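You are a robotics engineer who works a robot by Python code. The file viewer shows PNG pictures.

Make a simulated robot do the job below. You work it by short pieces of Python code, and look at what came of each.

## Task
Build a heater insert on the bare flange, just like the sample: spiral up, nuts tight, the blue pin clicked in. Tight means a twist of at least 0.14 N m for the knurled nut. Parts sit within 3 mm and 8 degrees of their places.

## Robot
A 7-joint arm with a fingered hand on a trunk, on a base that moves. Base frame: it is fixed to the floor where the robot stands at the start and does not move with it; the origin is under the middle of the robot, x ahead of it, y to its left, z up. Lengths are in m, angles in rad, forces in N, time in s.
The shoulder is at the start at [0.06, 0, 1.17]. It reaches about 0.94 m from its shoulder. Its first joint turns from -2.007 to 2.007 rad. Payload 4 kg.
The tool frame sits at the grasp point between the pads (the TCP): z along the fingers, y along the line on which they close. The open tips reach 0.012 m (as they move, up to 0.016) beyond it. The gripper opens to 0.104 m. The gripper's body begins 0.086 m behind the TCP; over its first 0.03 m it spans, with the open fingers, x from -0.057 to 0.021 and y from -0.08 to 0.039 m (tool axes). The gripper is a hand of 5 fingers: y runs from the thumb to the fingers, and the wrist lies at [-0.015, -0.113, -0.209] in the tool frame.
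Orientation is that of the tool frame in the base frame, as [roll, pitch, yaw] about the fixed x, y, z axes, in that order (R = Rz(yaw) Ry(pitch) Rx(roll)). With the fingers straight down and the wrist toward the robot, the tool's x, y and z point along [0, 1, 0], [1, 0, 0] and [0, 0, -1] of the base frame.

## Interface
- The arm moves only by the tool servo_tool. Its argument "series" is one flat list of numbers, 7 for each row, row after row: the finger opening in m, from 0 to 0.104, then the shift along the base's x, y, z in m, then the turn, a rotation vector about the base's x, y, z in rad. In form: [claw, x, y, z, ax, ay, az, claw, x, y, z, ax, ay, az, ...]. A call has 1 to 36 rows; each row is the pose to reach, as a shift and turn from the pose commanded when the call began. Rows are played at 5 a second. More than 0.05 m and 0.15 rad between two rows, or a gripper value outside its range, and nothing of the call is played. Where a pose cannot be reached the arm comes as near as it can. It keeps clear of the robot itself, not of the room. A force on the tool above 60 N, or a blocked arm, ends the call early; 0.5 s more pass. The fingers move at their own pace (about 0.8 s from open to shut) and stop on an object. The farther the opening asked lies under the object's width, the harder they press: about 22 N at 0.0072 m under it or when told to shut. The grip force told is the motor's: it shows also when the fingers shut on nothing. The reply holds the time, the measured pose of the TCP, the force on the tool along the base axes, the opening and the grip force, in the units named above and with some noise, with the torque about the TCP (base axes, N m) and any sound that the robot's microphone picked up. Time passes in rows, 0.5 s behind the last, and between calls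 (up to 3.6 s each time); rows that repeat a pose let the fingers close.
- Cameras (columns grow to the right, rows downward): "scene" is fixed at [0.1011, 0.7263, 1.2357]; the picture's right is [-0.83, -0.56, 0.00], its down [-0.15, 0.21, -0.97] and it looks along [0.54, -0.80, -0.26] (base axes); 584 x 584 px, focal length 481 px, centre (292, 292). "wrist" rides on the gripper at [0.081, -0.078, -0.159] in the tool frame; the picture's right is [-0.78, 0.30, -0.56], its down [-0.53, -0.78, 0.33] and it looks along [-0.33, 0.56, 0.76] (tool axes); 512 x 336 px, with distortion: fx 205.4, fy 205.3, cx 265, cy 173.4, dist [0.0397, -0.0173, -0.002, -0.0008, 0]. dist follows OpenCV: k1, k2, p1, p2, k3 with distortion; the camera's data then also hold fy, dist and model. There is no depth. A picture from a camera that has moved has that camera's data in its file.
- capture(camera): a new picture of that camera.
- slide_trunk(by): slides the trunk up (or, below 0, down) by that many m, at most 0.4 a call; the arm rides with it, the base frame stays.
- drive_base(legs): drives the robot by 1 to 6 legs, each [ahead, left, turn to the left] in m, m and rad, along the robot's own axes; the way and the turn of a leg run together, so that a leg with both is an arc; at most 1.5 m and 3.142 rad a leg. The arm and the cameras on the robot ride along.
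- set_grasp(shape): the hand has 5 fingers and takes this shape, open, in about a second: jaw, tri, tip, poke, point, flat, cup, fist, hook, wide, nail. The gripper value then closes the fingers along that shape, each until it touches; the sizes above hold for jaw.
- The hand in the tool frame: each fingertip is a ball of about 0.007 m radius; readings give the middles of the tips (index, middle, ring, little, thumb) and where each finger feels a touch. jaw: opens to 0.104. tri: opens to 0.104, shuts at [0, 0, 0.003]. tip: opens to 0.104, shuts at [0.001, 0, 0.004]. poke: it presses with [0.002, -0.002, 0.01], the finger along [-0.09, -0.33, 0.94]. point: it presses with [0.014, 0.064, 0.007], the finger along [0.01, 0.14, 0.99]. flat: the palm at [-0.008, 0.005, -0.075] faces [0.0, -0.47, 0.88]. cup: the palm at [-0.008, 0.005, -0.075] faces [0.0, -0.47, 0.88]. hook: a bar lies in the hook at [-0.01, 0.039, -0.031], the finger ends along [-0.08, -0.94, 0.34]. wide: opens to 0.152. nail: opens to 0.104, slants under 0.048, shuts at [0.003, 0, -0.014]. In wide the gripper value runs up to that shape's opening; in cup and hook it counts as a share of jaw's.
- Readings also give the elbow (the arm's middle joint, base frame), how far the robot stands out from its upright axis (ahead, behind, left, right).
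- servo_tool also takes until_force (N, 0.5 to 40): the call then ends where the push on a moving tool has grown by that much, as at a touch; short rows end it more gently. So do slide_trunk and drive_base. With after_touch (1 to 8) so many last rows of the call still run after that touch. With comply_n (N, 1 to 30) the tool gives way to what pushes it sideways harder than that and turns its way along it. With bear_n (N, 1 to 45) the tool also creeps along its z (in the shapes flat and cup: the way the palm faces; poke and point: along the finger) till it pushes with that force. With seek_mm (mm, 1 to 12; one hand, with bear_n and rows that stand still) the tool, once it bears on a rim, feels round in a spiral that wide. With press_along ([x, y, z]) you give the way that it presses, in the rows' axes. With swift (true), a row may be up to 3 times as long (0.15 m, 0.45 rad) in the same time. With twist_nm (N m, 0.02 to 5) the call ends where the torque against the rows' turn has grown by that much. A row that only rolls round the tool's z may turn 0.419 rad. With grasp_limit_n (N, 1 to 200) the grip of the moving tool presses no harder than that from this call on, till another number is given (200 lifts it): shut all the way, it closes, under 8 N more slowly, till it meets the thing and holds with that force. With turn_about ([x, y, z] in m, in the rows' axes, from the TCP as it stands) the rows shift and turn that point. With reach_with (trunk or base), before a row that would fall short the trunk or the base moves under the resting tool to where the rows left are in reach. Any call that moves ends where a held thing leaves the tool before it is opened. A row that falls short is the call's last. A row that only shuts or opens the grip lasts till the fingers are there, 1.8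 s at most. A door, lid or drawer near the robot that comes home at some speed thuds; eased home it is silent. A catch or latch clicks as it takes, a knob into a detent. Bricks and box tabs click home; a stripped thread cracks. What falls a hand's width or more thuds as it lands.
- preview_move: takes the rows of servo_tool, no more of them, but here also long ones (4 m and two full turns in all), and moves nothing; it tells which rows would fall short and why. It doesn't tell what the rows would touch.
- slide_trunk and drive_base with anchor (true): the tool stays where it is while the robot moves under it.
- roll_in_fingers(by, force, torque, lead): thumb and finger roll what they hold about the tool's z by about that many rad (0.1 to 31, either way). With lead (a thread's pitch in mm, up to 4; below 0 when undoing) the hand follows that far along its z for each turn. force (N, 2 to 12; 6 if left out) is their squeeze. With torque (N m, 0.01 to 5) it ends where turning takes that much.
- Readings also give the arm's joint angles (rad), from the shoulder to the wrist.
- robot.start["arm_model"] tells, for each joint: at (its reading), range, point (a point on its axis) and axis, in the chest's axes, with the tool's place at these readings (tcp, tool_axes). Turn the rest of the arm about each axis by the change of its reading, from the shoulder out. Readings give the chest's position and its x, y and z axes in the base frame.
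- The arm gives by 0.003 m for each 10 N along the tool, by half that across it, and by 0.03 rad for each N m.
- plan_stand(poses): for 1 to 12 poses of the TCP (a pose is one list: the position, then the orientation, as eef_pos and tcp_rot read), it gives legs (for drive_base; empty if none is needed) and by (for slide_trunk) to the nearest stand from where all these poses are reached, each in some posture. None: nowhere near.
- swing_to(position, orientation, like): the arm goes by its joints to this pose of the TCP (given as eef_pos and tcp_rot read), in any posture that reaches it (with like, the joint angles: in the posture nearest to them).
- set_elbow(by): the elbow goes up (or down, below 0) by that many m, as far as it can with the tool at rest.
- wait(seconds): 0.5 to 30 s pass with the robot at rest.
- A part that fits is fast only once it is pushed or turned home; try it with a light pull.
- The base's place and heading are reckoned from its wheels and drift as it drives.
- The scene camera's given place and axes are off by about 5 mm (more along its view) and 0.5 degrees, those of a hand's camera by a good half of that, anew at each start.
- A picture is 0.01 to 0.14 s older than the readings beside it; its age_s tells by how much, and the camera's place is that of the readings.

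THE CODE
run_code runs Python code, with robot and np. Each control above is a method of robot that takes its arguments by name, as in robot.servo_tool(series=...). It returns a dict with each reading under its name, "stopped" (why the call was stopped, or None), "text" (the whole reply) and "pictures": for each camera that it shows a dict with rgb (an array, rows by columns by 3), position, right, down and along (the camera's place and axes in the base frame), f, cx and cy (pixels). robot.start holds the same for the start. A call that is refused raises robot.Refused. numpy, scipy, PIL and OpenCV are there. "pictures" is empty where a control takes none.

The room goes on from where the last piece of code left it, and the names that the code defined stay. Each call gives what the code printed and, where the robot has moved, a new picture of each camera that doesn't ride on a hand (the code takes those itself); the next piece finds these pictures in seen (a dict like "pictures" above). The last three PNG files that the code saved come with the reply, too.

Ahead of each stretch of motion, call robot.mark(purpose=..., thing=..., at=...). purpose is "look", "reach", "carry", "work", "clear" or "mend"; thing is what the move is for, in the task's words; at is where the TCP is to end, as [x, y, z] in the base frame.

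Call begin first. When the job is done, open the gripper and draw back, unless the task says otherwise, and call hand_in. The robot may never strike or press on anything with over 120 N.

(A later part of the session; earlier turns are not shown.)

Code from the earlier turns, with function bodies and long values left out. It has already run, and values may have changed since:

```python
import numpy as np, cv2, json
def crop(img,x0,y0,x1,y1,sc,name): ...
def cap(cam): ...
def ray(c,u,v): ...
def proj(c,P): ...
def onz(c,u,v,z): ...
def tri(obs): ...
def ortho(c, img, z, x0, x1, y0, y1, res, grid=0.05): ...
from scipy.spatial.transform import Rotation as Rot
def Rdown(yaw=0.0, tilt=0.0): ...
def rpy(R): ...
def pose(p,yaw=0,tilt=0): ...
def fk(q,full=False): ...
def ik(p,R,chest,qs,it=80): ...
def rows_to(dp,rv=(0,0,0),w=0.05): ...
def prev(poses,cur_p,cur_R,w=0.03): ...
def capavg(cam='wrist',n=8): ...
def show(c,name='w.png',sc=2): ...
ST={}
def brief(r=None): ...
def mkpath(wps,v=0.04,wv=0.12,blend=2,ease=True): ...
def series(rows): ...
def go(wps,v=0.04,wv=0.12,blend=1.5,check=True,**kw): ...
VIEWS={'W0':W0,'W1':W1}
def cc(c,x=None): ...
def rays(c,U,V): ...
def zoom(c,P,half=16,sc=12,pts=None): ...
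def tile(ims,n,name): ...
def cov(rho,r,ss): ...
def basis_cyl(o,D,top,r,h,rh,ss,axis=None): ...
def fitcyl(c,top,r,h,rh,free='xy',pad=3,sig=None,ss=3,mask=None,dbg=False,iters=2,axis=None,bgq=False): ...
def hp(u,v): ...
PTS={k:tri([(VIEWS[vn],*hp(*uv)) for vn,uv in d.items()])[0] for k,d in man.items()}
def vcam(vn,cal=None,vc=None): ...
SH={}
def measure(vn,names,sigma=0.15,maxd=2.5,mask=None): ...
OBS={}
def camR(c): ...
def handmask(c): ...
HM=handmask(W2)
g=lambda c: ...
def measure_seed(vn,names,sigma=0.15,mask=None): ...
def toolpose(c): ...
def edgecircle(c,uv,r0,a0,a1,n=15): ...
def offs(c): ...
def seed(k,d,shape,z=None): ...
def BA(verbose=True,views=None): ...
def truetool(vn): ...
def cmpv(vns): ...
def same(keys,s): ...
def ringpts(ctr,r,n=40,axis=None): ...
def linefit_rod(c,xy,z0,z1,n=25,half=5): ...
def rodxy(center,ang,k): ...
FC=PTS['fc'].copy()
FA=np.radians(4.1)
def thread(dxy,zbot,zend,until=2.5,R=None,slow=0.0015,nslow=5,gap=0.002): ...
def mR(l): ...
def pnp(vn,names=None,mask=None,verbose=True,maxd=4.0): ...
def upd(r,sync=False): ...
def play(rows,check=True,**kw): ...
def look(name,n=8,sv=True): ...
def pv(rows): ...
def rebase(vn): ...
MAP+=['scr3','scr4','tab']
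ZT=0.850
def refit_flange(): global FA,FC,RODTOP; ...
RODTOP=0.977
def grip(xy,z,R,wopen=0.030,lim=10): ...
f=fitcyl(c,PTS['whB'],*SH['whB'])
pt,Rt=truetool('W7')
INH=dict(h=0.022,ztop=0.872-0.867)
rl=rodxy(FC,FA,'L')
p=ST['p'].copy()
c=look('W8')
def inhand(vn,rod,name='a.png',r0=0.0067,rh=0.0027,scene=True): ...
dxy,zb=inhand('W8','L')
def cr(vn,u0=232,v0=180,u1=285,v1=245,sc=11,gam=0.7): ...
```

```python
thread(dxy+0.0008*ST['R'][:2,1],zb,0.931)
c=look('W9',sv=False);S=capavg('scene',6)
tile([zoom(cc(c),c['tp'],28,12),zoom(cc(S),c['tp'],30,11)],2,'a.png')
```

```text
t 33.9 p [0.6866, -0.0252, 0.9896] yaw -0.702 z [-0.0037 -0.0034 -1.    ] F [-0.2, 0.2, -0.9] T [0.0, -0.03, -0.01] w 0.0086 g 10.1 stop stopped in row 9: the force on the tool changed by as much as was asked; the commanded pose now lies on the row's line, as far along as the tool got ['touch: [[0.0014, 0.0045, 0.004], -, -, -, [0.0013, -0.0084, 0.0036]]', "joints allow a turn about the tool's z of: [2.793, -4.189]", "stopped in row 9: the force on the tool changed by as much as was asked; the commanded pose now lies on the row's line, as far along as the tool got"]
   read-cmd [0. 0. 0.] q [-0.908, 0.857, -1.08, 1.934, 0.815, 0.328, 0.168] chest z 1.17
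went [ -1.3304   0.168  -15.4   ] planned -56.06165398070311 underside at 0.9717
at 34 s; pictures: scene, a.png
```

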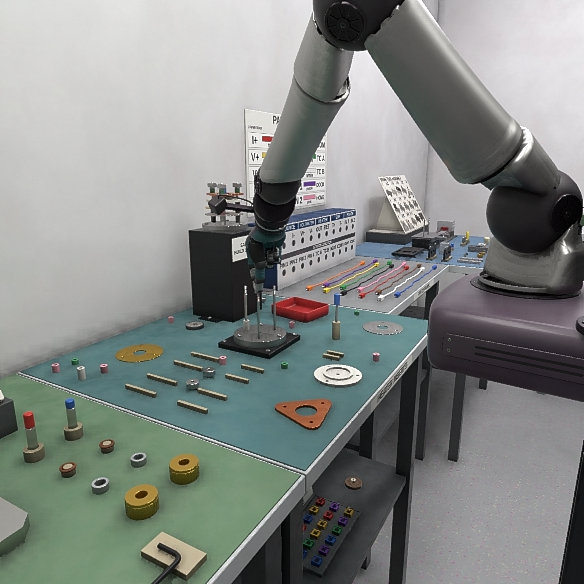

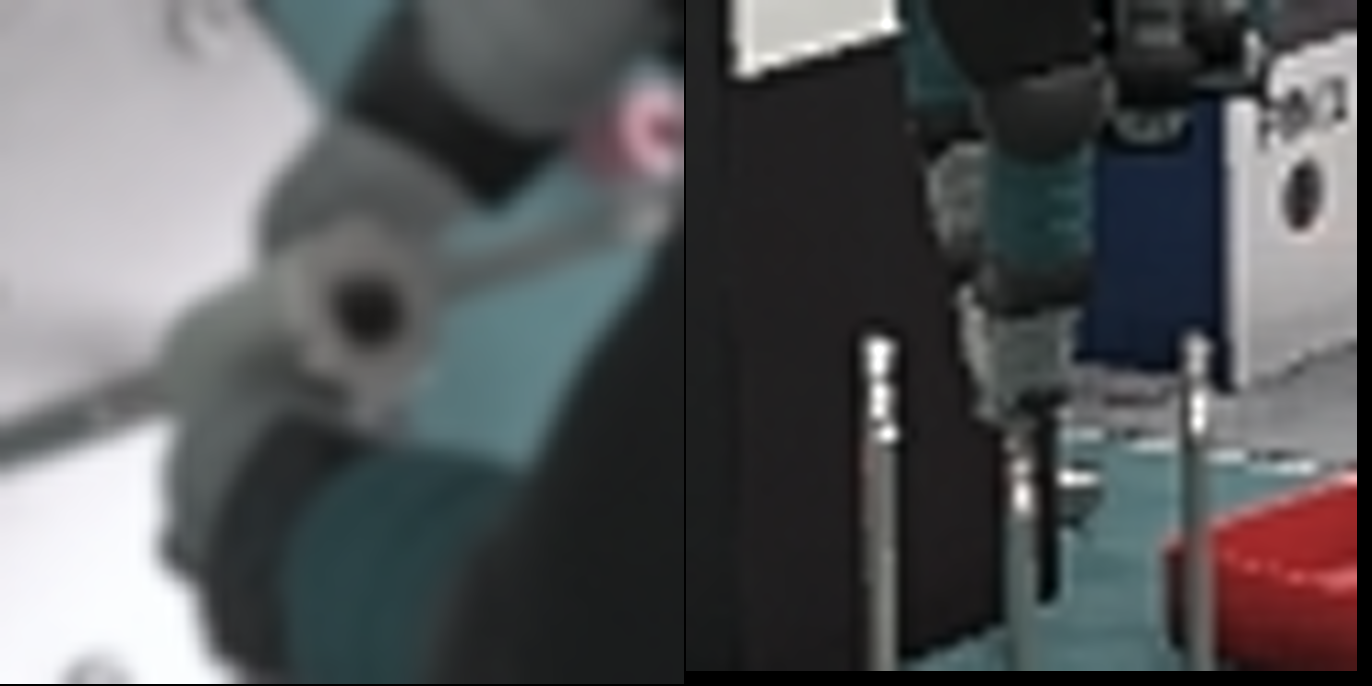

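```python
cmd_xy=VIEWS['W8']['cp'][:2]+dxy+0.0008*ST['R'][:2,1]
ST['p']=np.r_[cmd_xy,ST['mp'][2]];VIEWS['W9']['cp']=ST['p'].copy();print(ST['p'],ST['mp'])
rebase('W9');pnp('W9');inhand('W9','L','b.png')
tile([cr('W8'),cr('W9')],2,'a.png')
```

```text
[ 0.6879 -0.0254  0.9896] [ 0.6866 -0.0252  0.9896]
W9 n 9 med 0.17 bad [] true [ 0.687  -0.0257  0.9889] -read [ 0.4 -0.5 -0.7] -cmd [-0.9 -0.4 -0.7] [-4.   0.1 -2.4]
in hand (tool mm) [ 0.4 -0.3 -5. ] tips mid [ 0.8 -2.   3.2] rms 11.3 to rod [-0.4  0.7] underside 0.9719
at 34 s; pictures: b.png, a.png
```

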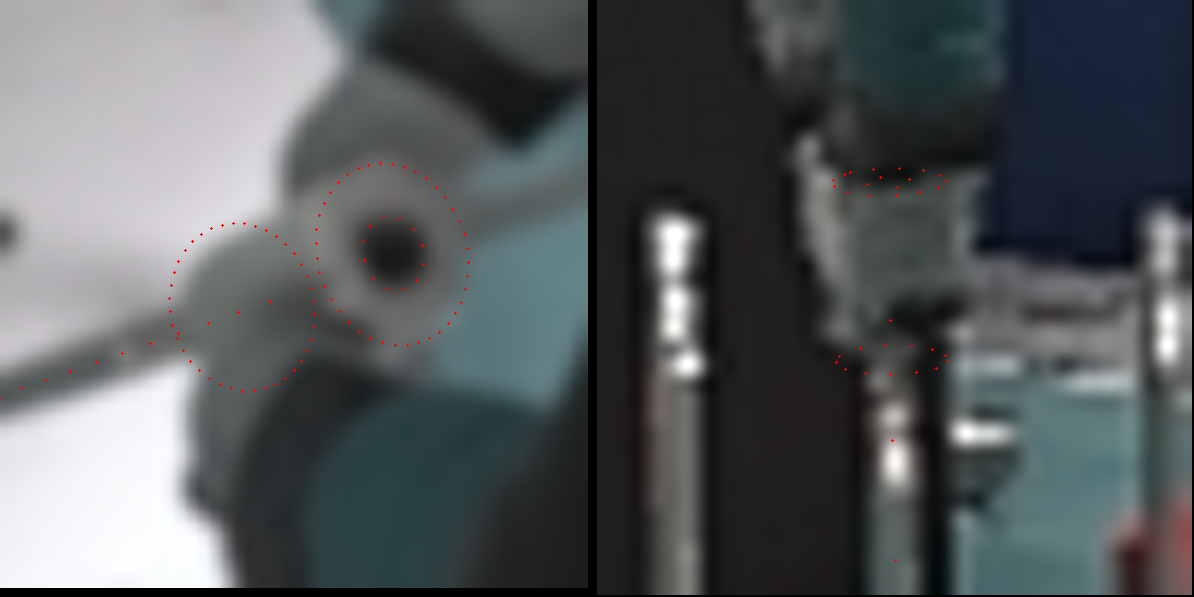

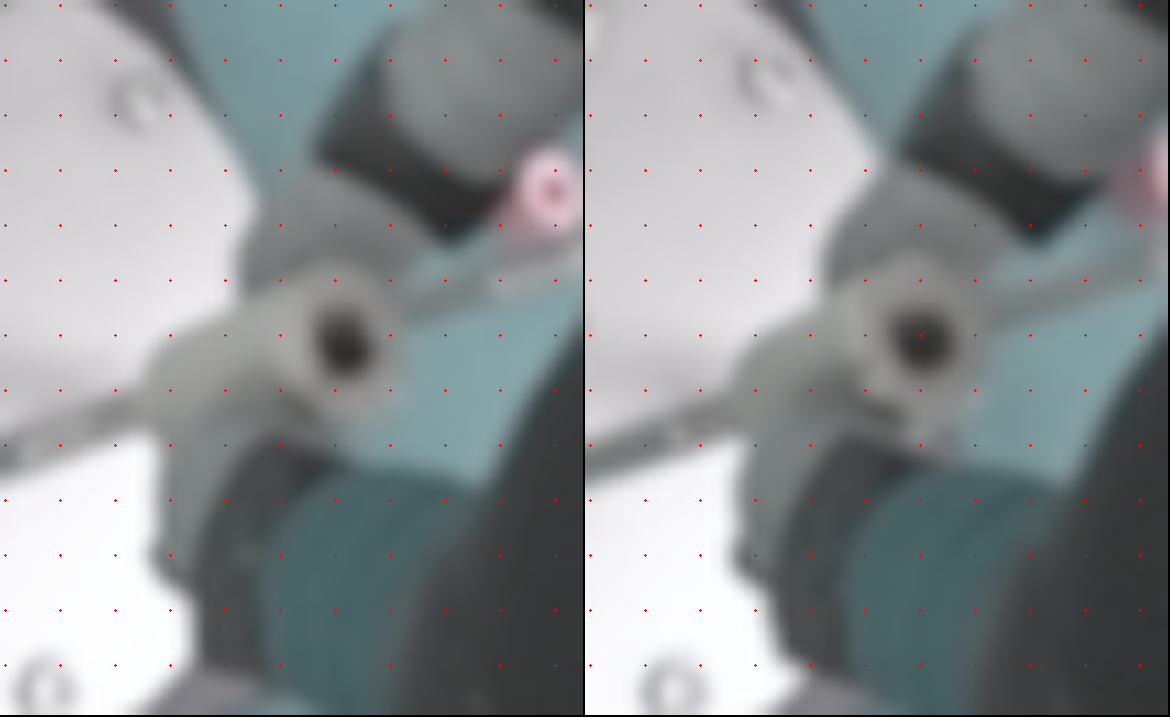

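```python
S9=capavg('scene',24);cs=cc(S9)
def zoomg(c,P,half,sc,gam=0.75,pts=None):
    d=dict(c);d['rgb']=(255*(c['f32'].clip(0,255)/255)**gam).astype(np.uint8);return zoom(d,P,half,sc,pts)
rl=rodxy(FC,FA,'L');pts=np.c_[np.tile(rl,(13,1)),np.linspace(.947,1.007,13)]
a=zoomg(cs,np.r_[rl,0.982],14,30,pts=pts)
uv=proj(cs,np.r_[rl,0.982])[0];u0=int(round(uv[0]))-14;v0=int(round(uv[1]))-14
b=cv2.resize((255*(S9['f32'][v0:v0+29,u0:u0+29]/255)**.75).astype(np.uint8),None,fx=30,fy=30,interpolation=cv2.INTER_NEAREST)
tile([a,b],2,'a.png');print(uv,u0,v0,proj(cs,[np.r_[rl,0.977],np.r_[rl,0.987]]))
```

```text
[257.7358 288.9669] 244 275 [[257.7796 291.3427]
 [257.6918 286.5847]]
at 34 s; pictures: a.png
```

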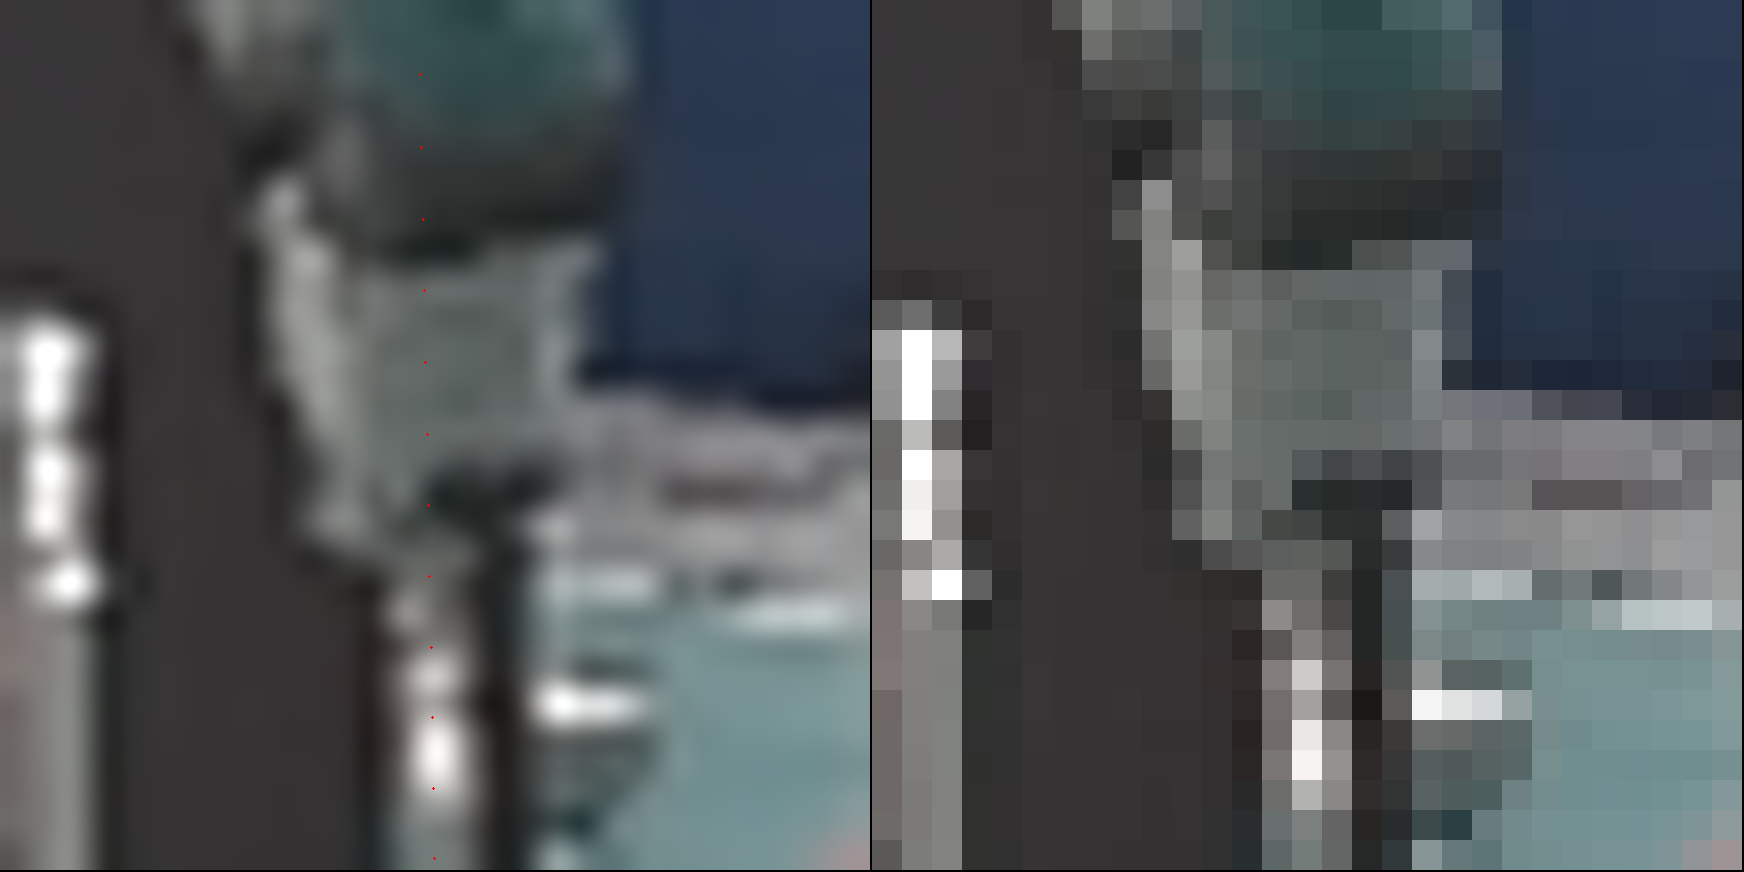

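```python
robot.mark(purpose='mend',thing='white spacer',at=[float(rl[0]),float(rl[1]),0.95])
p=ST['p'].copy();R=ST['R'];d=-0.003*R[:,0]+0.0006*R[:,1];d[2]=0
play([(p+d*0.33+[0,0,-0.0003],R,0),(p+d*0.67+[0,0,-0.0008],R,0),(p+d+[0,0,-0.0015],R,0),(p+d+[0,0,-0.0025],R,0),(p+d+[0,0,-0.0035],R,0)],until_force=2.5)
def side(P,name='a.png',n=12,vn=None,half=14,sc=24):
    S=capavg('scene',n);cs=cc(S);pts=np.c_[np.tile(P[:2],(13,1)),np.linspace(.947,1.007,13)]
    ims=[zoomg(cs,P,half,sc,pts=pts)]
    if vn: ims.append(cr(vn))
    tile(ims,2,name);return S
c=look('W10',sv=False);S10=side(np.r_[rl,0.982],vn='W10')
```

```text
t 35.4 p [0.6866, -0.0277, 0.9864] yaw -0.702 z [-0.0037 -0.0034 -1.    ] F [0.8, 1.0, -0.6] T [0.0, 0.0, -0.01] w 0.0086 g 9.8 stop None ['touch: [[0.0014, 0.0045, 0.0038], -, -, -, [0.0014, -0.0082, 0.0028]]', "joints allow a turn about the tool's z of: [2.793, -4.189]"]
   read-cmd [0.1 0.3 0.3] q [-0.894, 0.852, -1.063, 1.941, 0.82, 0.309, 0.155] chest z 1.17
at 35 s; pictures: scene, a.png
```

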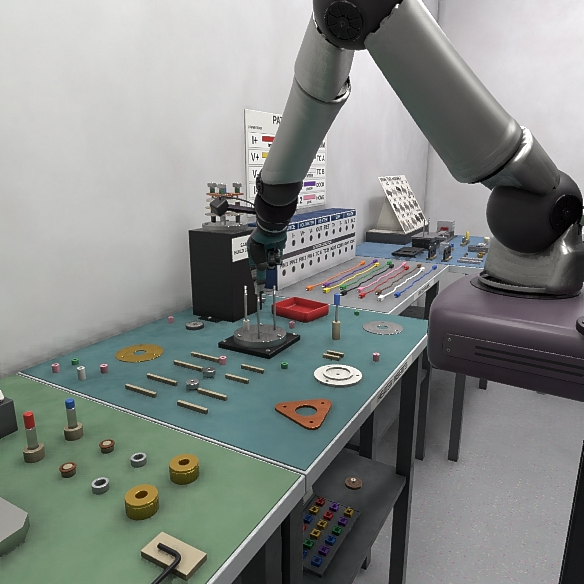

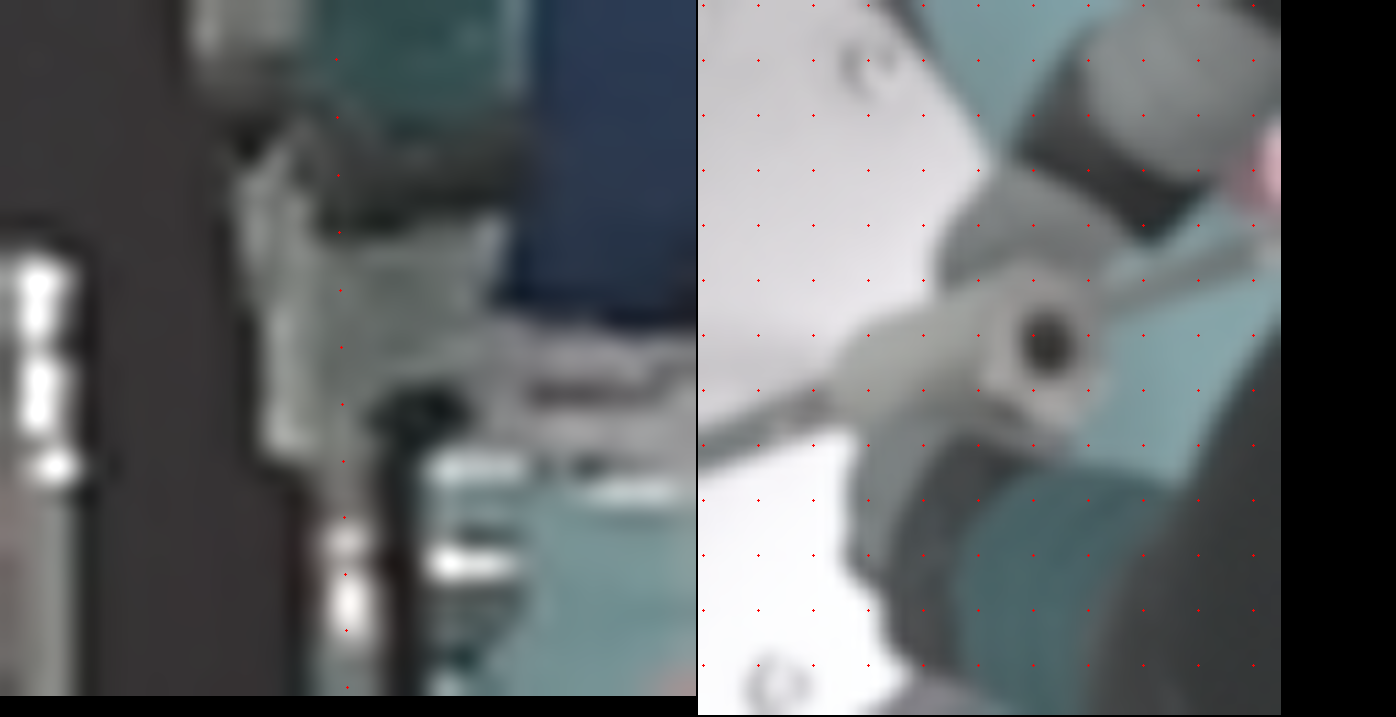

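```python
robot.mark(purpose='carry',thing='white spacer',at=[float(rl[0]),float(rl[1]),0.949])
p=ST['p'].copy();R=ST['R']
zs=[-0.002,-0.004,-0.007,-0.011]+list(np.linspace(-0.016,0.949-p[2],6))
play([(p+[0,0,z],R,0) for z in zs],until_force=3)
c=look('W11',sv=False);S=side(np.r_[rl,0.96],vn='W11',half=20,sc=17)
```

```text
t 37.4 p [0.6874, -0.028, 0.9702] yaw -0.702 z [-0.0037 -0.0034 -1.    ] F [2.5, 0.9, 1.1] T [0.02, -0.06, -0.02] w 0.0064 g 9.8 stop stopped in row 7: the force on the tool changed by as much as was asked; the commanded pose now lies on the row's line, as far along as the tool got ['touch: [[0.0007, 0.0052, 0.003], -, -, -, [-0.0004, -0.007, 0.0036]]', "joints allow a turn about the tool's z of: [2.793, -4.189]", "stopped in row 7: the force on the tool changed by as much as was asked; the commanded pose now lies on the row's line, as far along as the tool got"]
   read-cmd [0. 0. 0.] q [-0.86, 0.867, -1.009, 1.943, 0.84, 0.265, 0.148] chest z 1.17
at 37 s; pictures: scene, a.png
```

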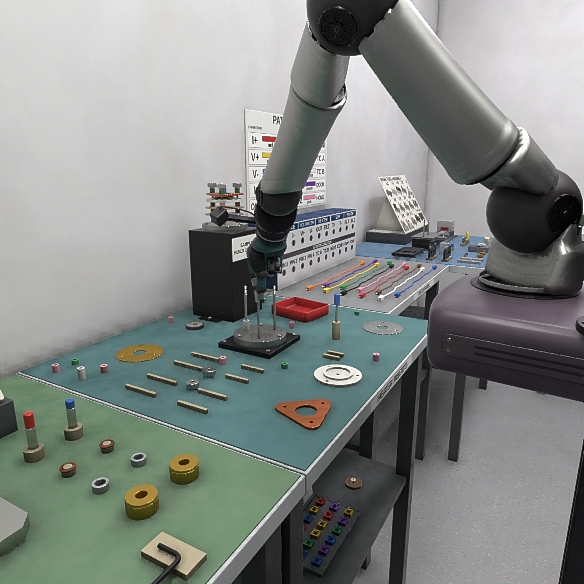

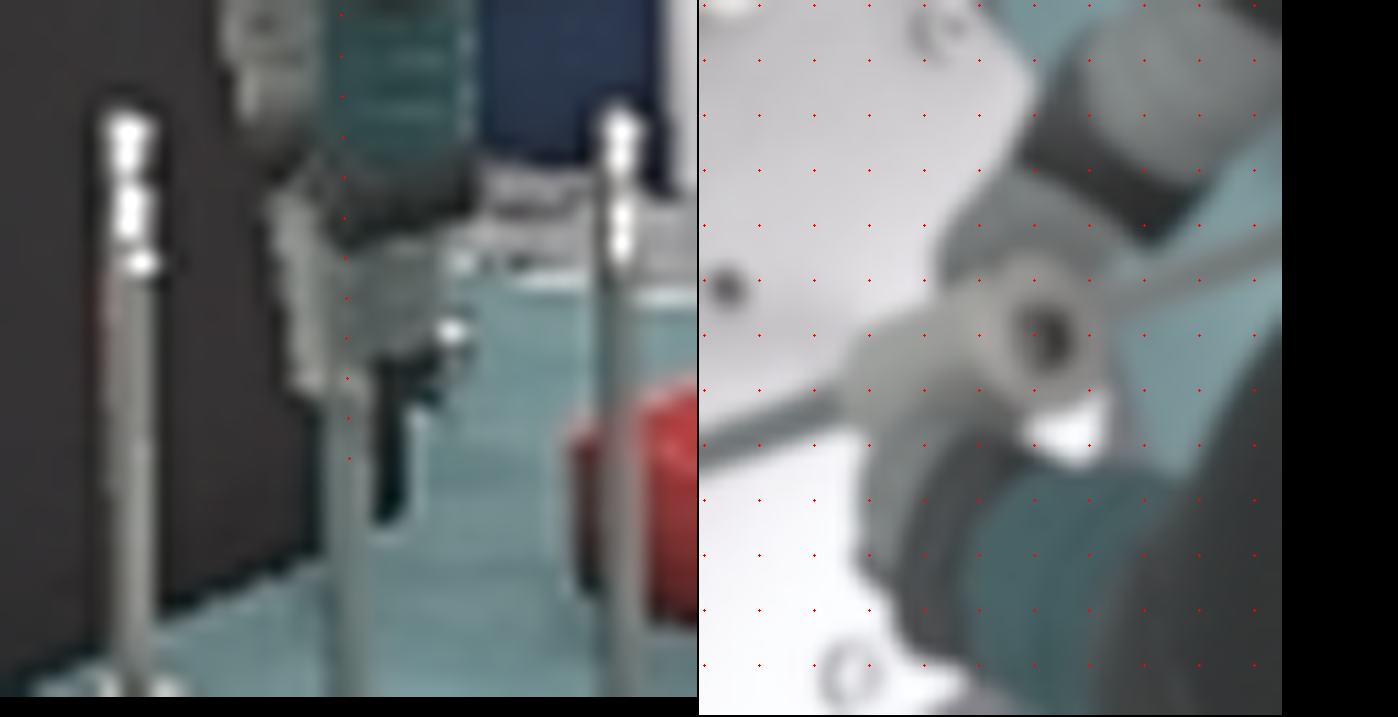

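```python
p=ST['p'].copy();R=ST['R'];d=np.array([0.0008,0.0003,0])
play([(p+d+[0,0,z],R,0) for z in (-0.002,-0.006,-0.011,-0.016,-0.021)],until_force=3)
def release(up=0.057,w=0.030):
    p=ST['p'].copy();R=ST['R']
    return [(p+[0,0,0.0015],R,0.026),(p+[0,0,0.008],R,w)]
c=look('W12',sv=False);S=side(np.r_[rl,0.95],vn='W12',half=24,sc=14)
```

```text
t 38.4 p [0.6859, -0.0265, 0.9694] yaw -0.702 z [-0.0037 -0.0034 -1.    ] F [1.1, 1.5, -0.2] T [-0.01, 0.0, 0.0] w 0.0062 g 10.3 stop stopped in row 3: the force on the tool changed by as much as was asked; the commanded pose now lies on the row's line, as far along as the tool got ['touch: [[0.0005, 0.0042, 0.0038], -, -, -, [0.0004, -0.0076, 0.0026]]', "joints allow a turn about the tool's z of: [2.793, -4.189]", "stopped in row 3: the force on the tool changed by as much as was asked; the commanded pose now lies on the row's line, as far along as the tool got"]
   read-cmd [0. 0. 0.] q [-0.857, 0.867, -1.004, 1.941, 0.84, 0.264, 0.15] chest z 1.17
at 38 s; pictures: scene, a.png
```

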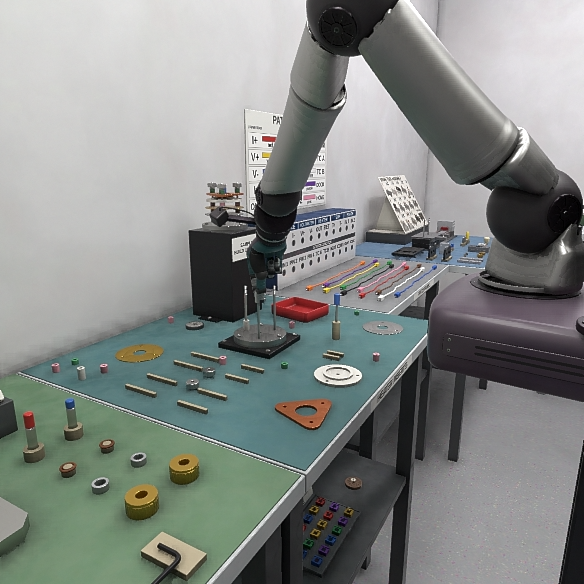

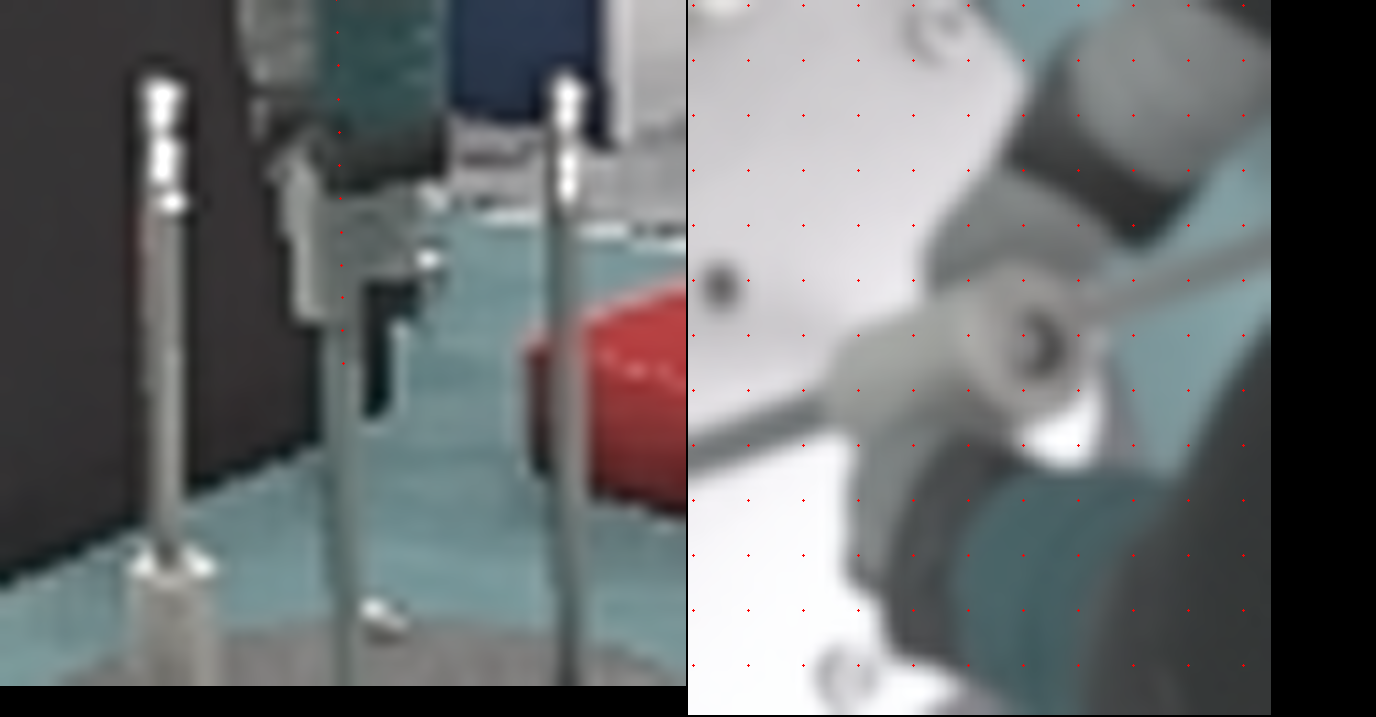

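```python
ST['p']=np.array([0.6873,-0.0277,ST['mp'][2]])
p=ST['p'].copy();R=ST['R'];d=np.array([0.0004,0.0008,0])
play([(p+d+[0,0,z],R,0) for z in (0,-0.002,-0.005,-0.009,-0.013,-0.017,-0.020)],until_force=3.5,grasp_limit_n=4)
c=look('W13',sv=False);S=side(np.r_[rl,0.94],vn='W13',half=30,sc=11)
```

```text
t 40.3 p [0.6878, -0.0272, 0.95] yaw -0.702 z [-0.0037 -0.0034 -1.    ] F [-1.1, 1.2, -0.6] T [-0.03, 0.0, 0.03] w 0.0088 g 3.9 stop None ['touch: [[0.0007, 0.0045, 0.0044], -, -, -, [-0.0002, -0.0079, 0.0038]]', "joints allow a turn about the tool's z of: [2.793, -4.189]"]
   read-cmd [ 0.1 -0.3  0.6] q [-0.812, 0.888, -0.935, 1.939, 0.86, 0.211, 0.14] chest z 1.17
at 40 s; pictures: scene, a.png
```

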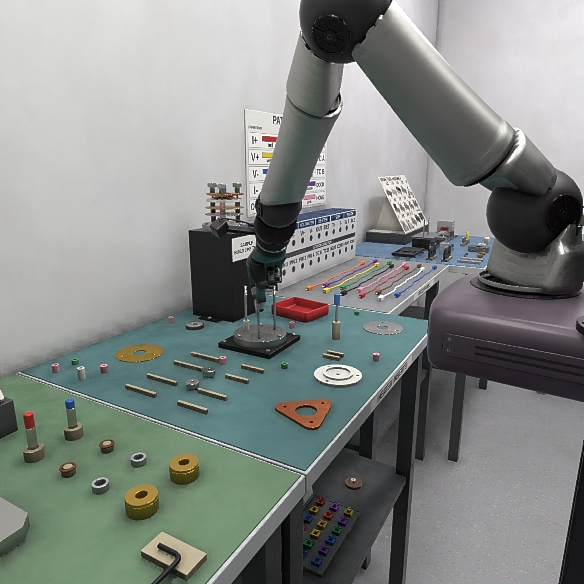

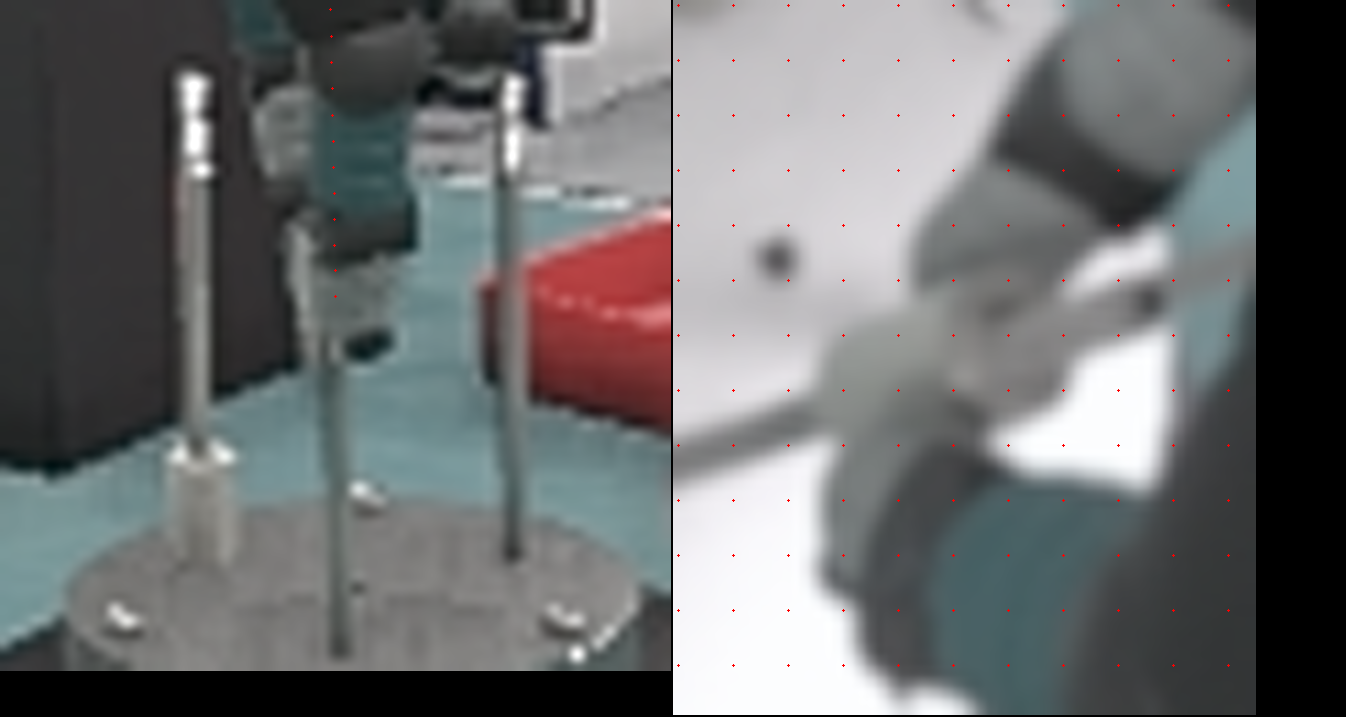

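```python
for vn in ('W10','W11','W12','W13'):
    rebase(vn);pnp(vn)
for vn,rod in (('W10','L'),('W11','L'),('W12','L')):
    c=vcam(vn);pt,Rt=truetool(vn);f=fitcyl(c,pt+[0,0,0.006],0.0067,0,0.0027,pad=1);o,d=ray(c,*f['uv']);xy=rodxy(FC,FA,rod)
    t=(xy-o[:2])@d[:2]/(d[:2]@d[:2]);P=o+t*d
    print(vn,'top on rod axis at z %.4f'%P[2],'miss',(P[:2]-xy)*1e3,'tool',(Rt.T@(P-pt)*1e3).round(1),'rod in tool',(Rt.T@(np.r_[xy,pt[2]]-pt)*1e3).round(1))
for vn,rod in (('W6','B'),('W13','L')):
    pt,Rt=truetool(vn);print(vn,'rod in tool',(Rt.T@(np.r_[rodxy(FC,FA,rod),pt[2]]-pt)*1e3).round(1),VIEWS[vn]['tips'][0],VIEWS[vn]['tips'][4])
wa=PTS['whA'];print(wa,{k:PTS[k] for k in ('pinkA','pinkB','greenA')})
```

```text
W10 n 9 med 0.18 bad [] true [ 0.6859 -0.0284  0.9861] -read [-0.7 -0.7 -0.3] -cmd [-0.6 -0.3 -0. ] [-2.8 -0.8 -2. ]
W11 n 9 med 0.15 bad [] true [ 0.6863 -0.028   0.9693] -read [-1.1 -0.  -0.9] -cmd [-1.1 -0.  -0.9] [ 1.   0.7 -1.7]
W12 n 9 med 0.16 bad ['nut1', 'tab'] true [ 0.6864 -0.0283  0.9683] -read [ 0.5 -1.8 -1.1] -cmd [ 0.5 -1.8 -1.1] [ 6.1 -1.  -2.2]
W13 n 8 med 0.15 bad ['tab'] true [ 0.6873 -0.0278  0.9491] -read [-0.5 -0.6 -0.9] -cmd [-0.4 -0.9 -0.3] [-3.2  0.7 -3.4]
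W10 top on rod axis at z 0.9971 miss [-1.4609 -0.0946] tool [  2.4  -2.9 -11. ] rod in tool [ 3.5 -1.8 -0. ]
W11 top on rod axis at z 0.9801 miss [-0.4681 -0.0321] tool [  2.6  -2.3 -10.8] rod in tool [ 2.9 -1.9  0. ]
W12 top on rod axis at z 0.9796 miss [-1.2686 -0.0799] tool [  2.3  -3.1 -11.3] rod in tool [ 3.1 -2.1  0. ]
W6 rod in tool [-0.8  0.  -0. ] [0.0011, 0.0097, 0.0039] [0.0002, -0.0108, 0.0035]
W13 rod in tool [ 2.1 -2.6 -0. ] [0.0004, 0.0088, 0.004] [-0.0002, -0.013, 0.0031]
[0.8688 0.2667 0.8717] {'pinkA': array([0.9384, 0.2744, 0.8638]), 'pinkB': array([0.8605, 0.2257, 0.8639]), 'greenA': array([0.9403, 0.2344, 0.8596])}
at 40 s; pictures: none, as the robot has not moved
```

```python
def clear_and_go(thing_done,thing,xy,yaw,zh=0.897,zg=0.867,via=None,w=0.030,ztravel=1.005,wv=0.13):
    p=ST['p'].copy();R=ST['R'];Rn=Rdown(yaw);xy=np.array(xy[:2])
    robot.mark(purpose='clear',thing=thing_done,at=[float(p[0]),float(p[1]),ztravel])
    play([(p+[0,0,0.0015],R,0.026),(p+[0,0,0.008],R,w)])
    robot.mark(purpose='reach',thing=thing,at=[float(xy[0]),float(xy[1]),zg])
    u=xy-p[:2];L=np.linalg.norm(u);u/=L
    wps=[(np.r_[p[:2],ztravel],R,w,0.028)]
    wps+=via or [(np.r_[p[:2]+u*min(L,max(0.6*L,0.11)),ztravel],Rot.from_rotvec(0.75*Rot.from_matrix(Rn@R.T).as_rotvec()).as_matrix()@R,w)]
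    wps+=[(np.r_[xy,zh+0.03],Rn,w),(np.r_[xy,zh],Rn,w,0.02),(np.r_[xy,zh],Rn,w)]
    return go(wps,wv=wv)
NV=[13]
def lk(sv=False,do_pnp=True):
    NV[0]+=1;vn='W%d'%NV[0];look(vn,sv=sv);rebase(vn)
    if do_pnp: pnp(vn)
    return vn
clear_and_go('white spacer','white spacer',wa,0.35)
vn=lk(True)
f=fitcyl(vcam(vn),PTS['whA'],*SH['whA'],mask=HM);pt,Rt=truetool(vn);print(f['top'],f['rms'],Rt.T@(f['top']-pt))
```

```text
t 41.2 p [0.6878, -0.027, 0.9595] yaw -0.702 z [-0.0037 -0.0034 -1.    ] F [-0.5, -0.3, -0.8] T [-0.01, 0.0, -0.04] w 0.0258 g 0.1 stop None ["joints allow a turn about the tool's z of: [2.793, -4.189]"]
   read-cmd [ 0.1 -0.1  2.1] q [-0.833, 0.883, -0.967, 1.937, 0.848, 0.236, 0.15] chest z 1.17
t 45.0 p [0.8685, 0.2678, 0.8973] yaw 0.351 z [ 0.0019 -0.0036 -1.    ] F [-1.0, -0.6, 0.3] T [0.01, -0.02, 0.02] w 0.0292 g 0.1 stop None ["joints allow a turn about the tool's z of: [1.222, -1.047]"]
   read-cmd [-0.3  1.1  0.3] q [-0.532, 1.19, -0.36, 1.023, 0.717, 0.367, -0.447] chest z 1.1688
few features 2
[0.8696 0.267  0.8717] 6.122795656128536 [-0.0001  0.0011  0.0252]
at 45 s; pictures: scene, w.png
```

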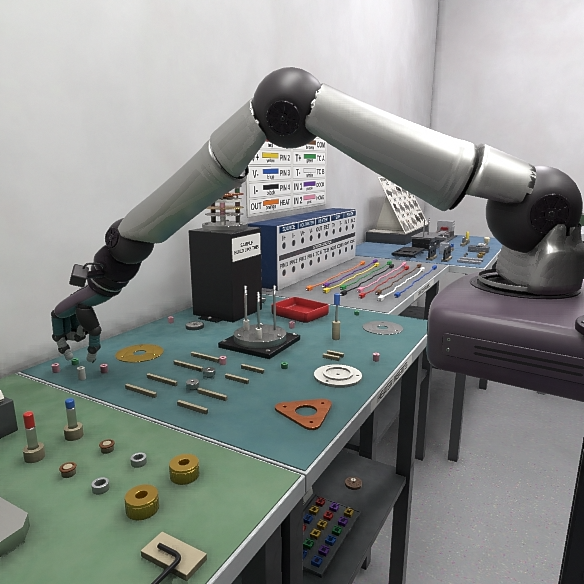

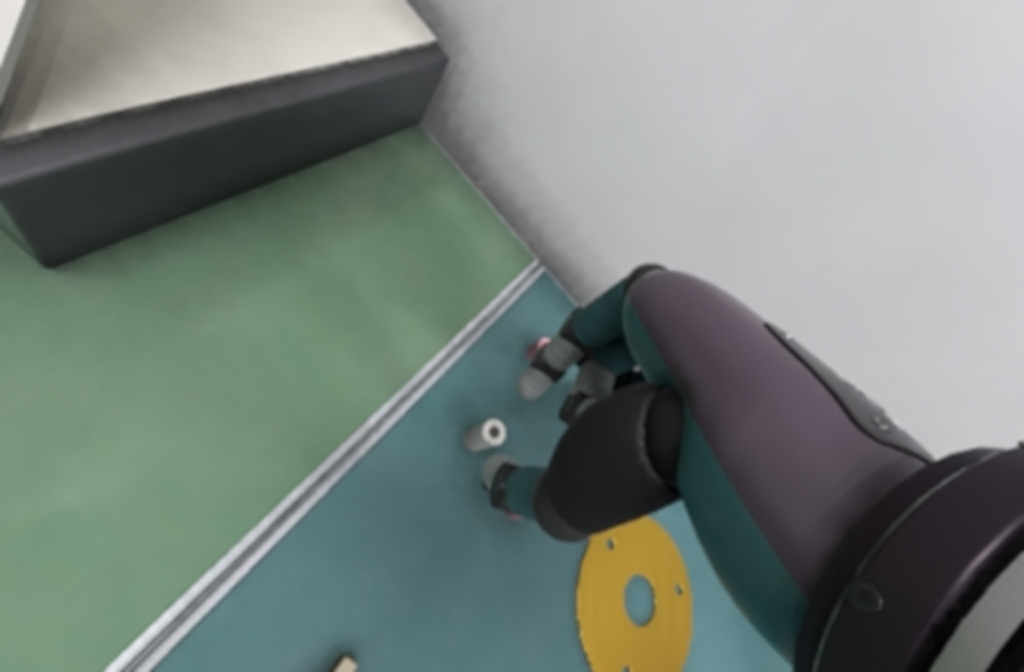

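```python
def pick_and_hover(key,rod,zg,h,yaw=0.4,lim=10,thing='spacer',via=None,vn=None,wv=0.13):
    vn=vn or 'W%d'%NV[0]
    f=fitcyl(vcam(vn),PTS[key],*SH[key],mask=HM);pt,Rt=truetool(vn)
    assert np.linalg.norm(f['top']-PTS[key])<0.004
    xy=0.7*f['top'][:2]+0.3*PTS[key][:2]+0.5*(ST['p']-pt)[:2]+0.0003*ST['R'][:2,0]
    grip(xy,zg,ST['R'],lim=lim);MAP.remove(key)
    assert ST['r']['gripper_width']>0.003 and ST['r']['grasp_force']>0.5*lim
    INH.update(h=h,ztop=ZT+h-zg,key=key,vg=lk(do_pnp=False))
    rl=rodxy(FC,FA,rod);zh=RODTOP+0.009+(zg-ZT)
    robot.mark(purpose='carry',thing=thing,at=[float(rl[0]),float(rl[1]),0.949])
    p=ST['p'].copy();u=rl-p[:2];L=np.linalg.norm(u);u/=L;Rn=Rdown(yaw)
    wps=[(p+[0,0,0.03],None,None,0.02)]+(via or [(np.r_[rl-u*min(L,max(0.13,0.55*L)),zh+0.012],Rn,None)])+[(np.r_[rl-0.01*u,zh+0.008],Rn,None),(np.r_[rl,zh],Rn,None,0.015),(np.r_[rl,zh],Rn,None)]
    go(wps,wv=wv);return lk()
def inhand(vn,rod,name='a.png',r0=0.0067,rh=0.0027):
    c=vcam(vn);pt,Rt=truetool(vn);tips=np.array(c['tips']);mid=(tips[0]+tips[4])/2
    g0=pt+Rt@np.array([mid[0],mid[1],-INH['ztop']-0.001]);best=None
    for d in ([0,0],[.0015,0],[-.0015,0],[0,.0015],[0,-.0015]):
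        f=fitcyl(c,g0+np.r_[d,0],r0,0,rh,pad=1)
        if f is not None and np.linalg.norm(f['top']-g0)<0.005 and (best is None or f['rms']<best['rms']): best=f
    o,d=ray(c,*best['uv']);o=Rt.T@(o-pt);d=Rt.T@d
    # along the ray: tips' middle gives y, the grip height gives z
    w1,w2=1/0.0005**2,1/0.0015**2
    t=(w1*d[1]*(mid[1]-o[1])+w2*d[2]*(-INH['ztop']-0.0007-o[2]))/(w1*d[1]**2+w2*d[2]**2)
    tl=o+t*d;top=pt+Rt@tl;xy=rodxy(FC,FA,rod)
    print('in hand (tool mm)',(tl*1e3).round(1),'nominal z %.1f'%(-INH['ztop']*1e3),'tips mid',(mid*1e3).round(1),'rms %.1f'%best['rms'],'to rod',((xy-top[:2])*1e3).round(1),'underside %.4f'%(top[2]-INH['h']))
    pts=np.vstack([ringpts(top,r0),ringpts(top,rh,12),ringpts(top-[0,0,INH['h']],r0),np.c_[np.tile(xy,(11,1)),np.linspace(.927,.977,11)]])
    S=capavg('scene',12);VIEWS[vn]['S']=S
    tile([zoomg(c,top-[0,0,.012],21,15,pts=pts),zoomg(cc(S),top-[0,0,.016],13,24,pts=pts[::2]),cr(INH['vg'],sc=10)],3,name)
    return xy-top[:2],top[2]-INH['h']
vn=pick_and_hover('whA','R',0.865,0.022,thing='white spacer')
dxy,zb=inhand(vn,'R')
```

```text
t 47.6 p [0.8692, 0.2666, 0.8661] yaw 0.351 z [ 0.0019 -0.0036 -1.    ] F [-0.7, 0.4, -0.7] T [0.01, 0.0, 0.01] w 0.0081 g 9.9 stop None ['touch: [[0.0002, 0.0048, 0.0046], -, -, -, [-0.0002, -0.008, 0.0032]]', "joints allow a turn about the tool's z of: [1.222, -1.047]"]
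   read-cmd [-0.2 -0.6  1.1] q [-0.525, 1.255, -0.354, 0.995, 0.766, 0.332, -0.485] chest z 1.169
t 51.0 p [0.6904, -0.0869, 1.0024] yaw 0.398 z [ 0.0036 -0.0018 -1.    ] F [-0.2, 0.1, 0.1] T [0.02, -0.03, 0.0] w 0.0075 g 10.3 stop None ['touch: [[0.0002, 0.0041, 0.0035], -, -, -, [0.001, -0.0082, 0.0027]]', "joints allow a turn about the tool's z of: [4.014, -2.967]"]
   read-cmd [-1.  -0.2  1.4] q [0.463, 0.55, 0.14, 1.848, 0.979, 0.431, -1.604] chest z 1.1684
W16 n 13 med 0.13 bad ['nut1'] true [ 0.6911 -0.0869  1.0019] -read [ 0.7 -0.  -0.5] -cmd [-0.2 -0.2  0.9] [-0.8 -4.5 -2.3]
in hand (tool mm) [-0.1 -1.5 -7.7] nominal z -7.0 tips mid [ 1.2 -1.6  3.2] rms 10.5 to rod [1.6 0.9] underside 0.9876
at 51 s; pictures: scene, a.png
```

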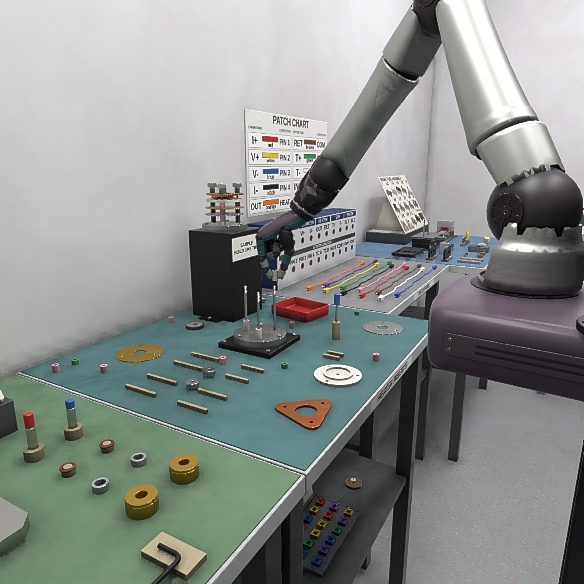

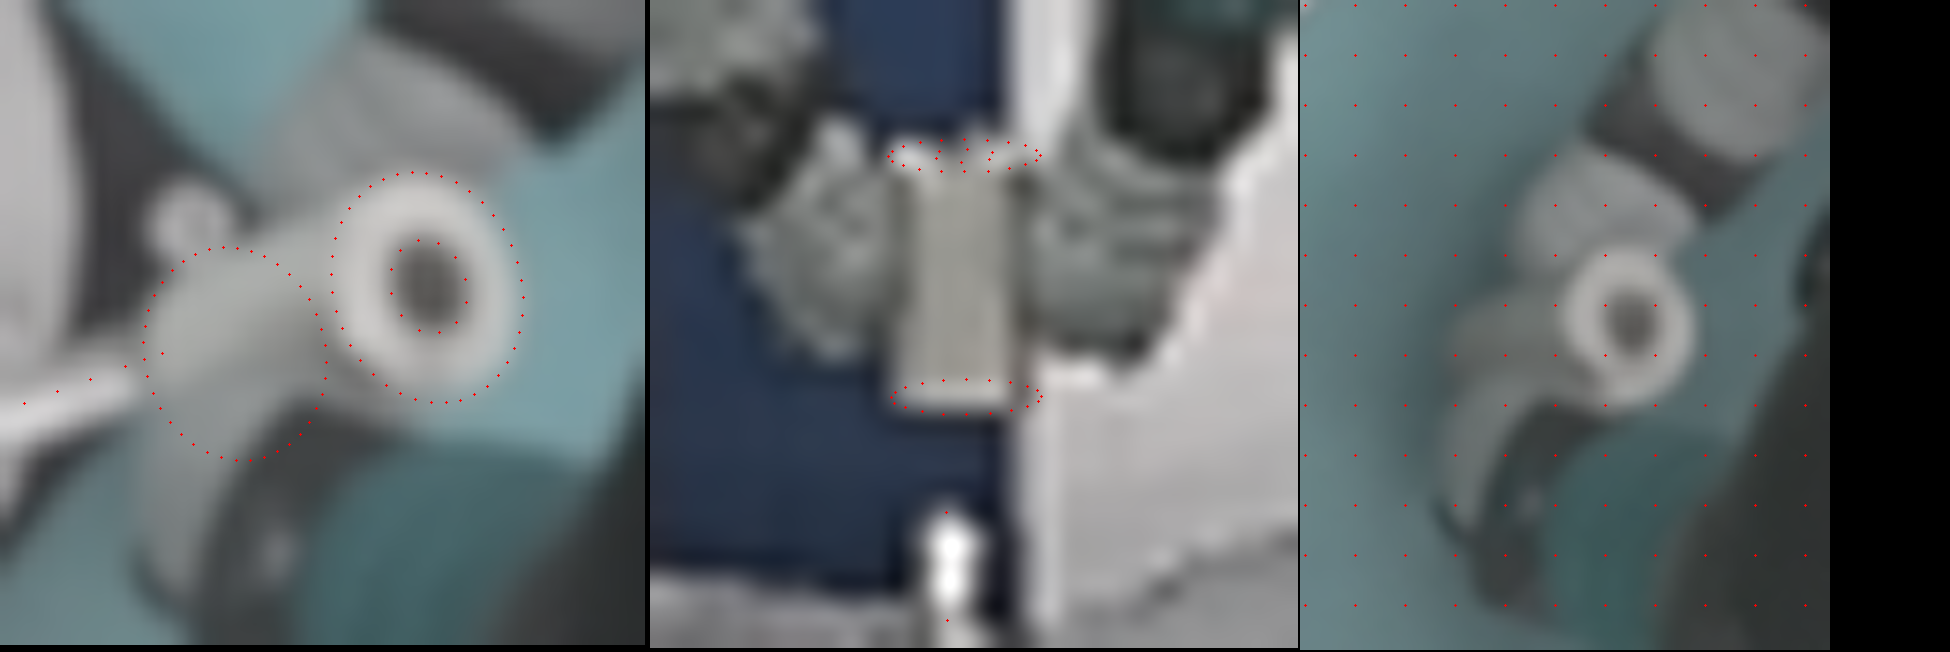

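```python
c=vcam(vn)
for k in 'BLR':
    print(k,np.round(linefit_rod(c,rodxy(FC,FA,k),0.90,0.972,n=13,half=4.5),2))
pts=np.vstack([np.c_[np.tile(rodxy(FC,FA,k),(11,1)),np.linspace(.877,.977,11)] for k in 'BLR'])
tile([zoomg(c,(0.70,-0.055,0.94),62,9,pts=pts,gam=1)],1,'b.png')
```

```text
B [-0.15 -0.27  0.16  0.19  0.1   0.05  0.08 -0.04 -0.03  0.27  0.52  0.62  0.42]
L [-0.58  0.12  0.28  0.09  0.06  0.08  0.13  0.15  0.17  0.1   0.02 -0.17  0.29]
R [0.09 0.07 0.17 0.21 0.23 0.2  0.16 0.22 0.34 0.94 0.97 0.81 0.38]
at 51 s; pictures: b.png
```

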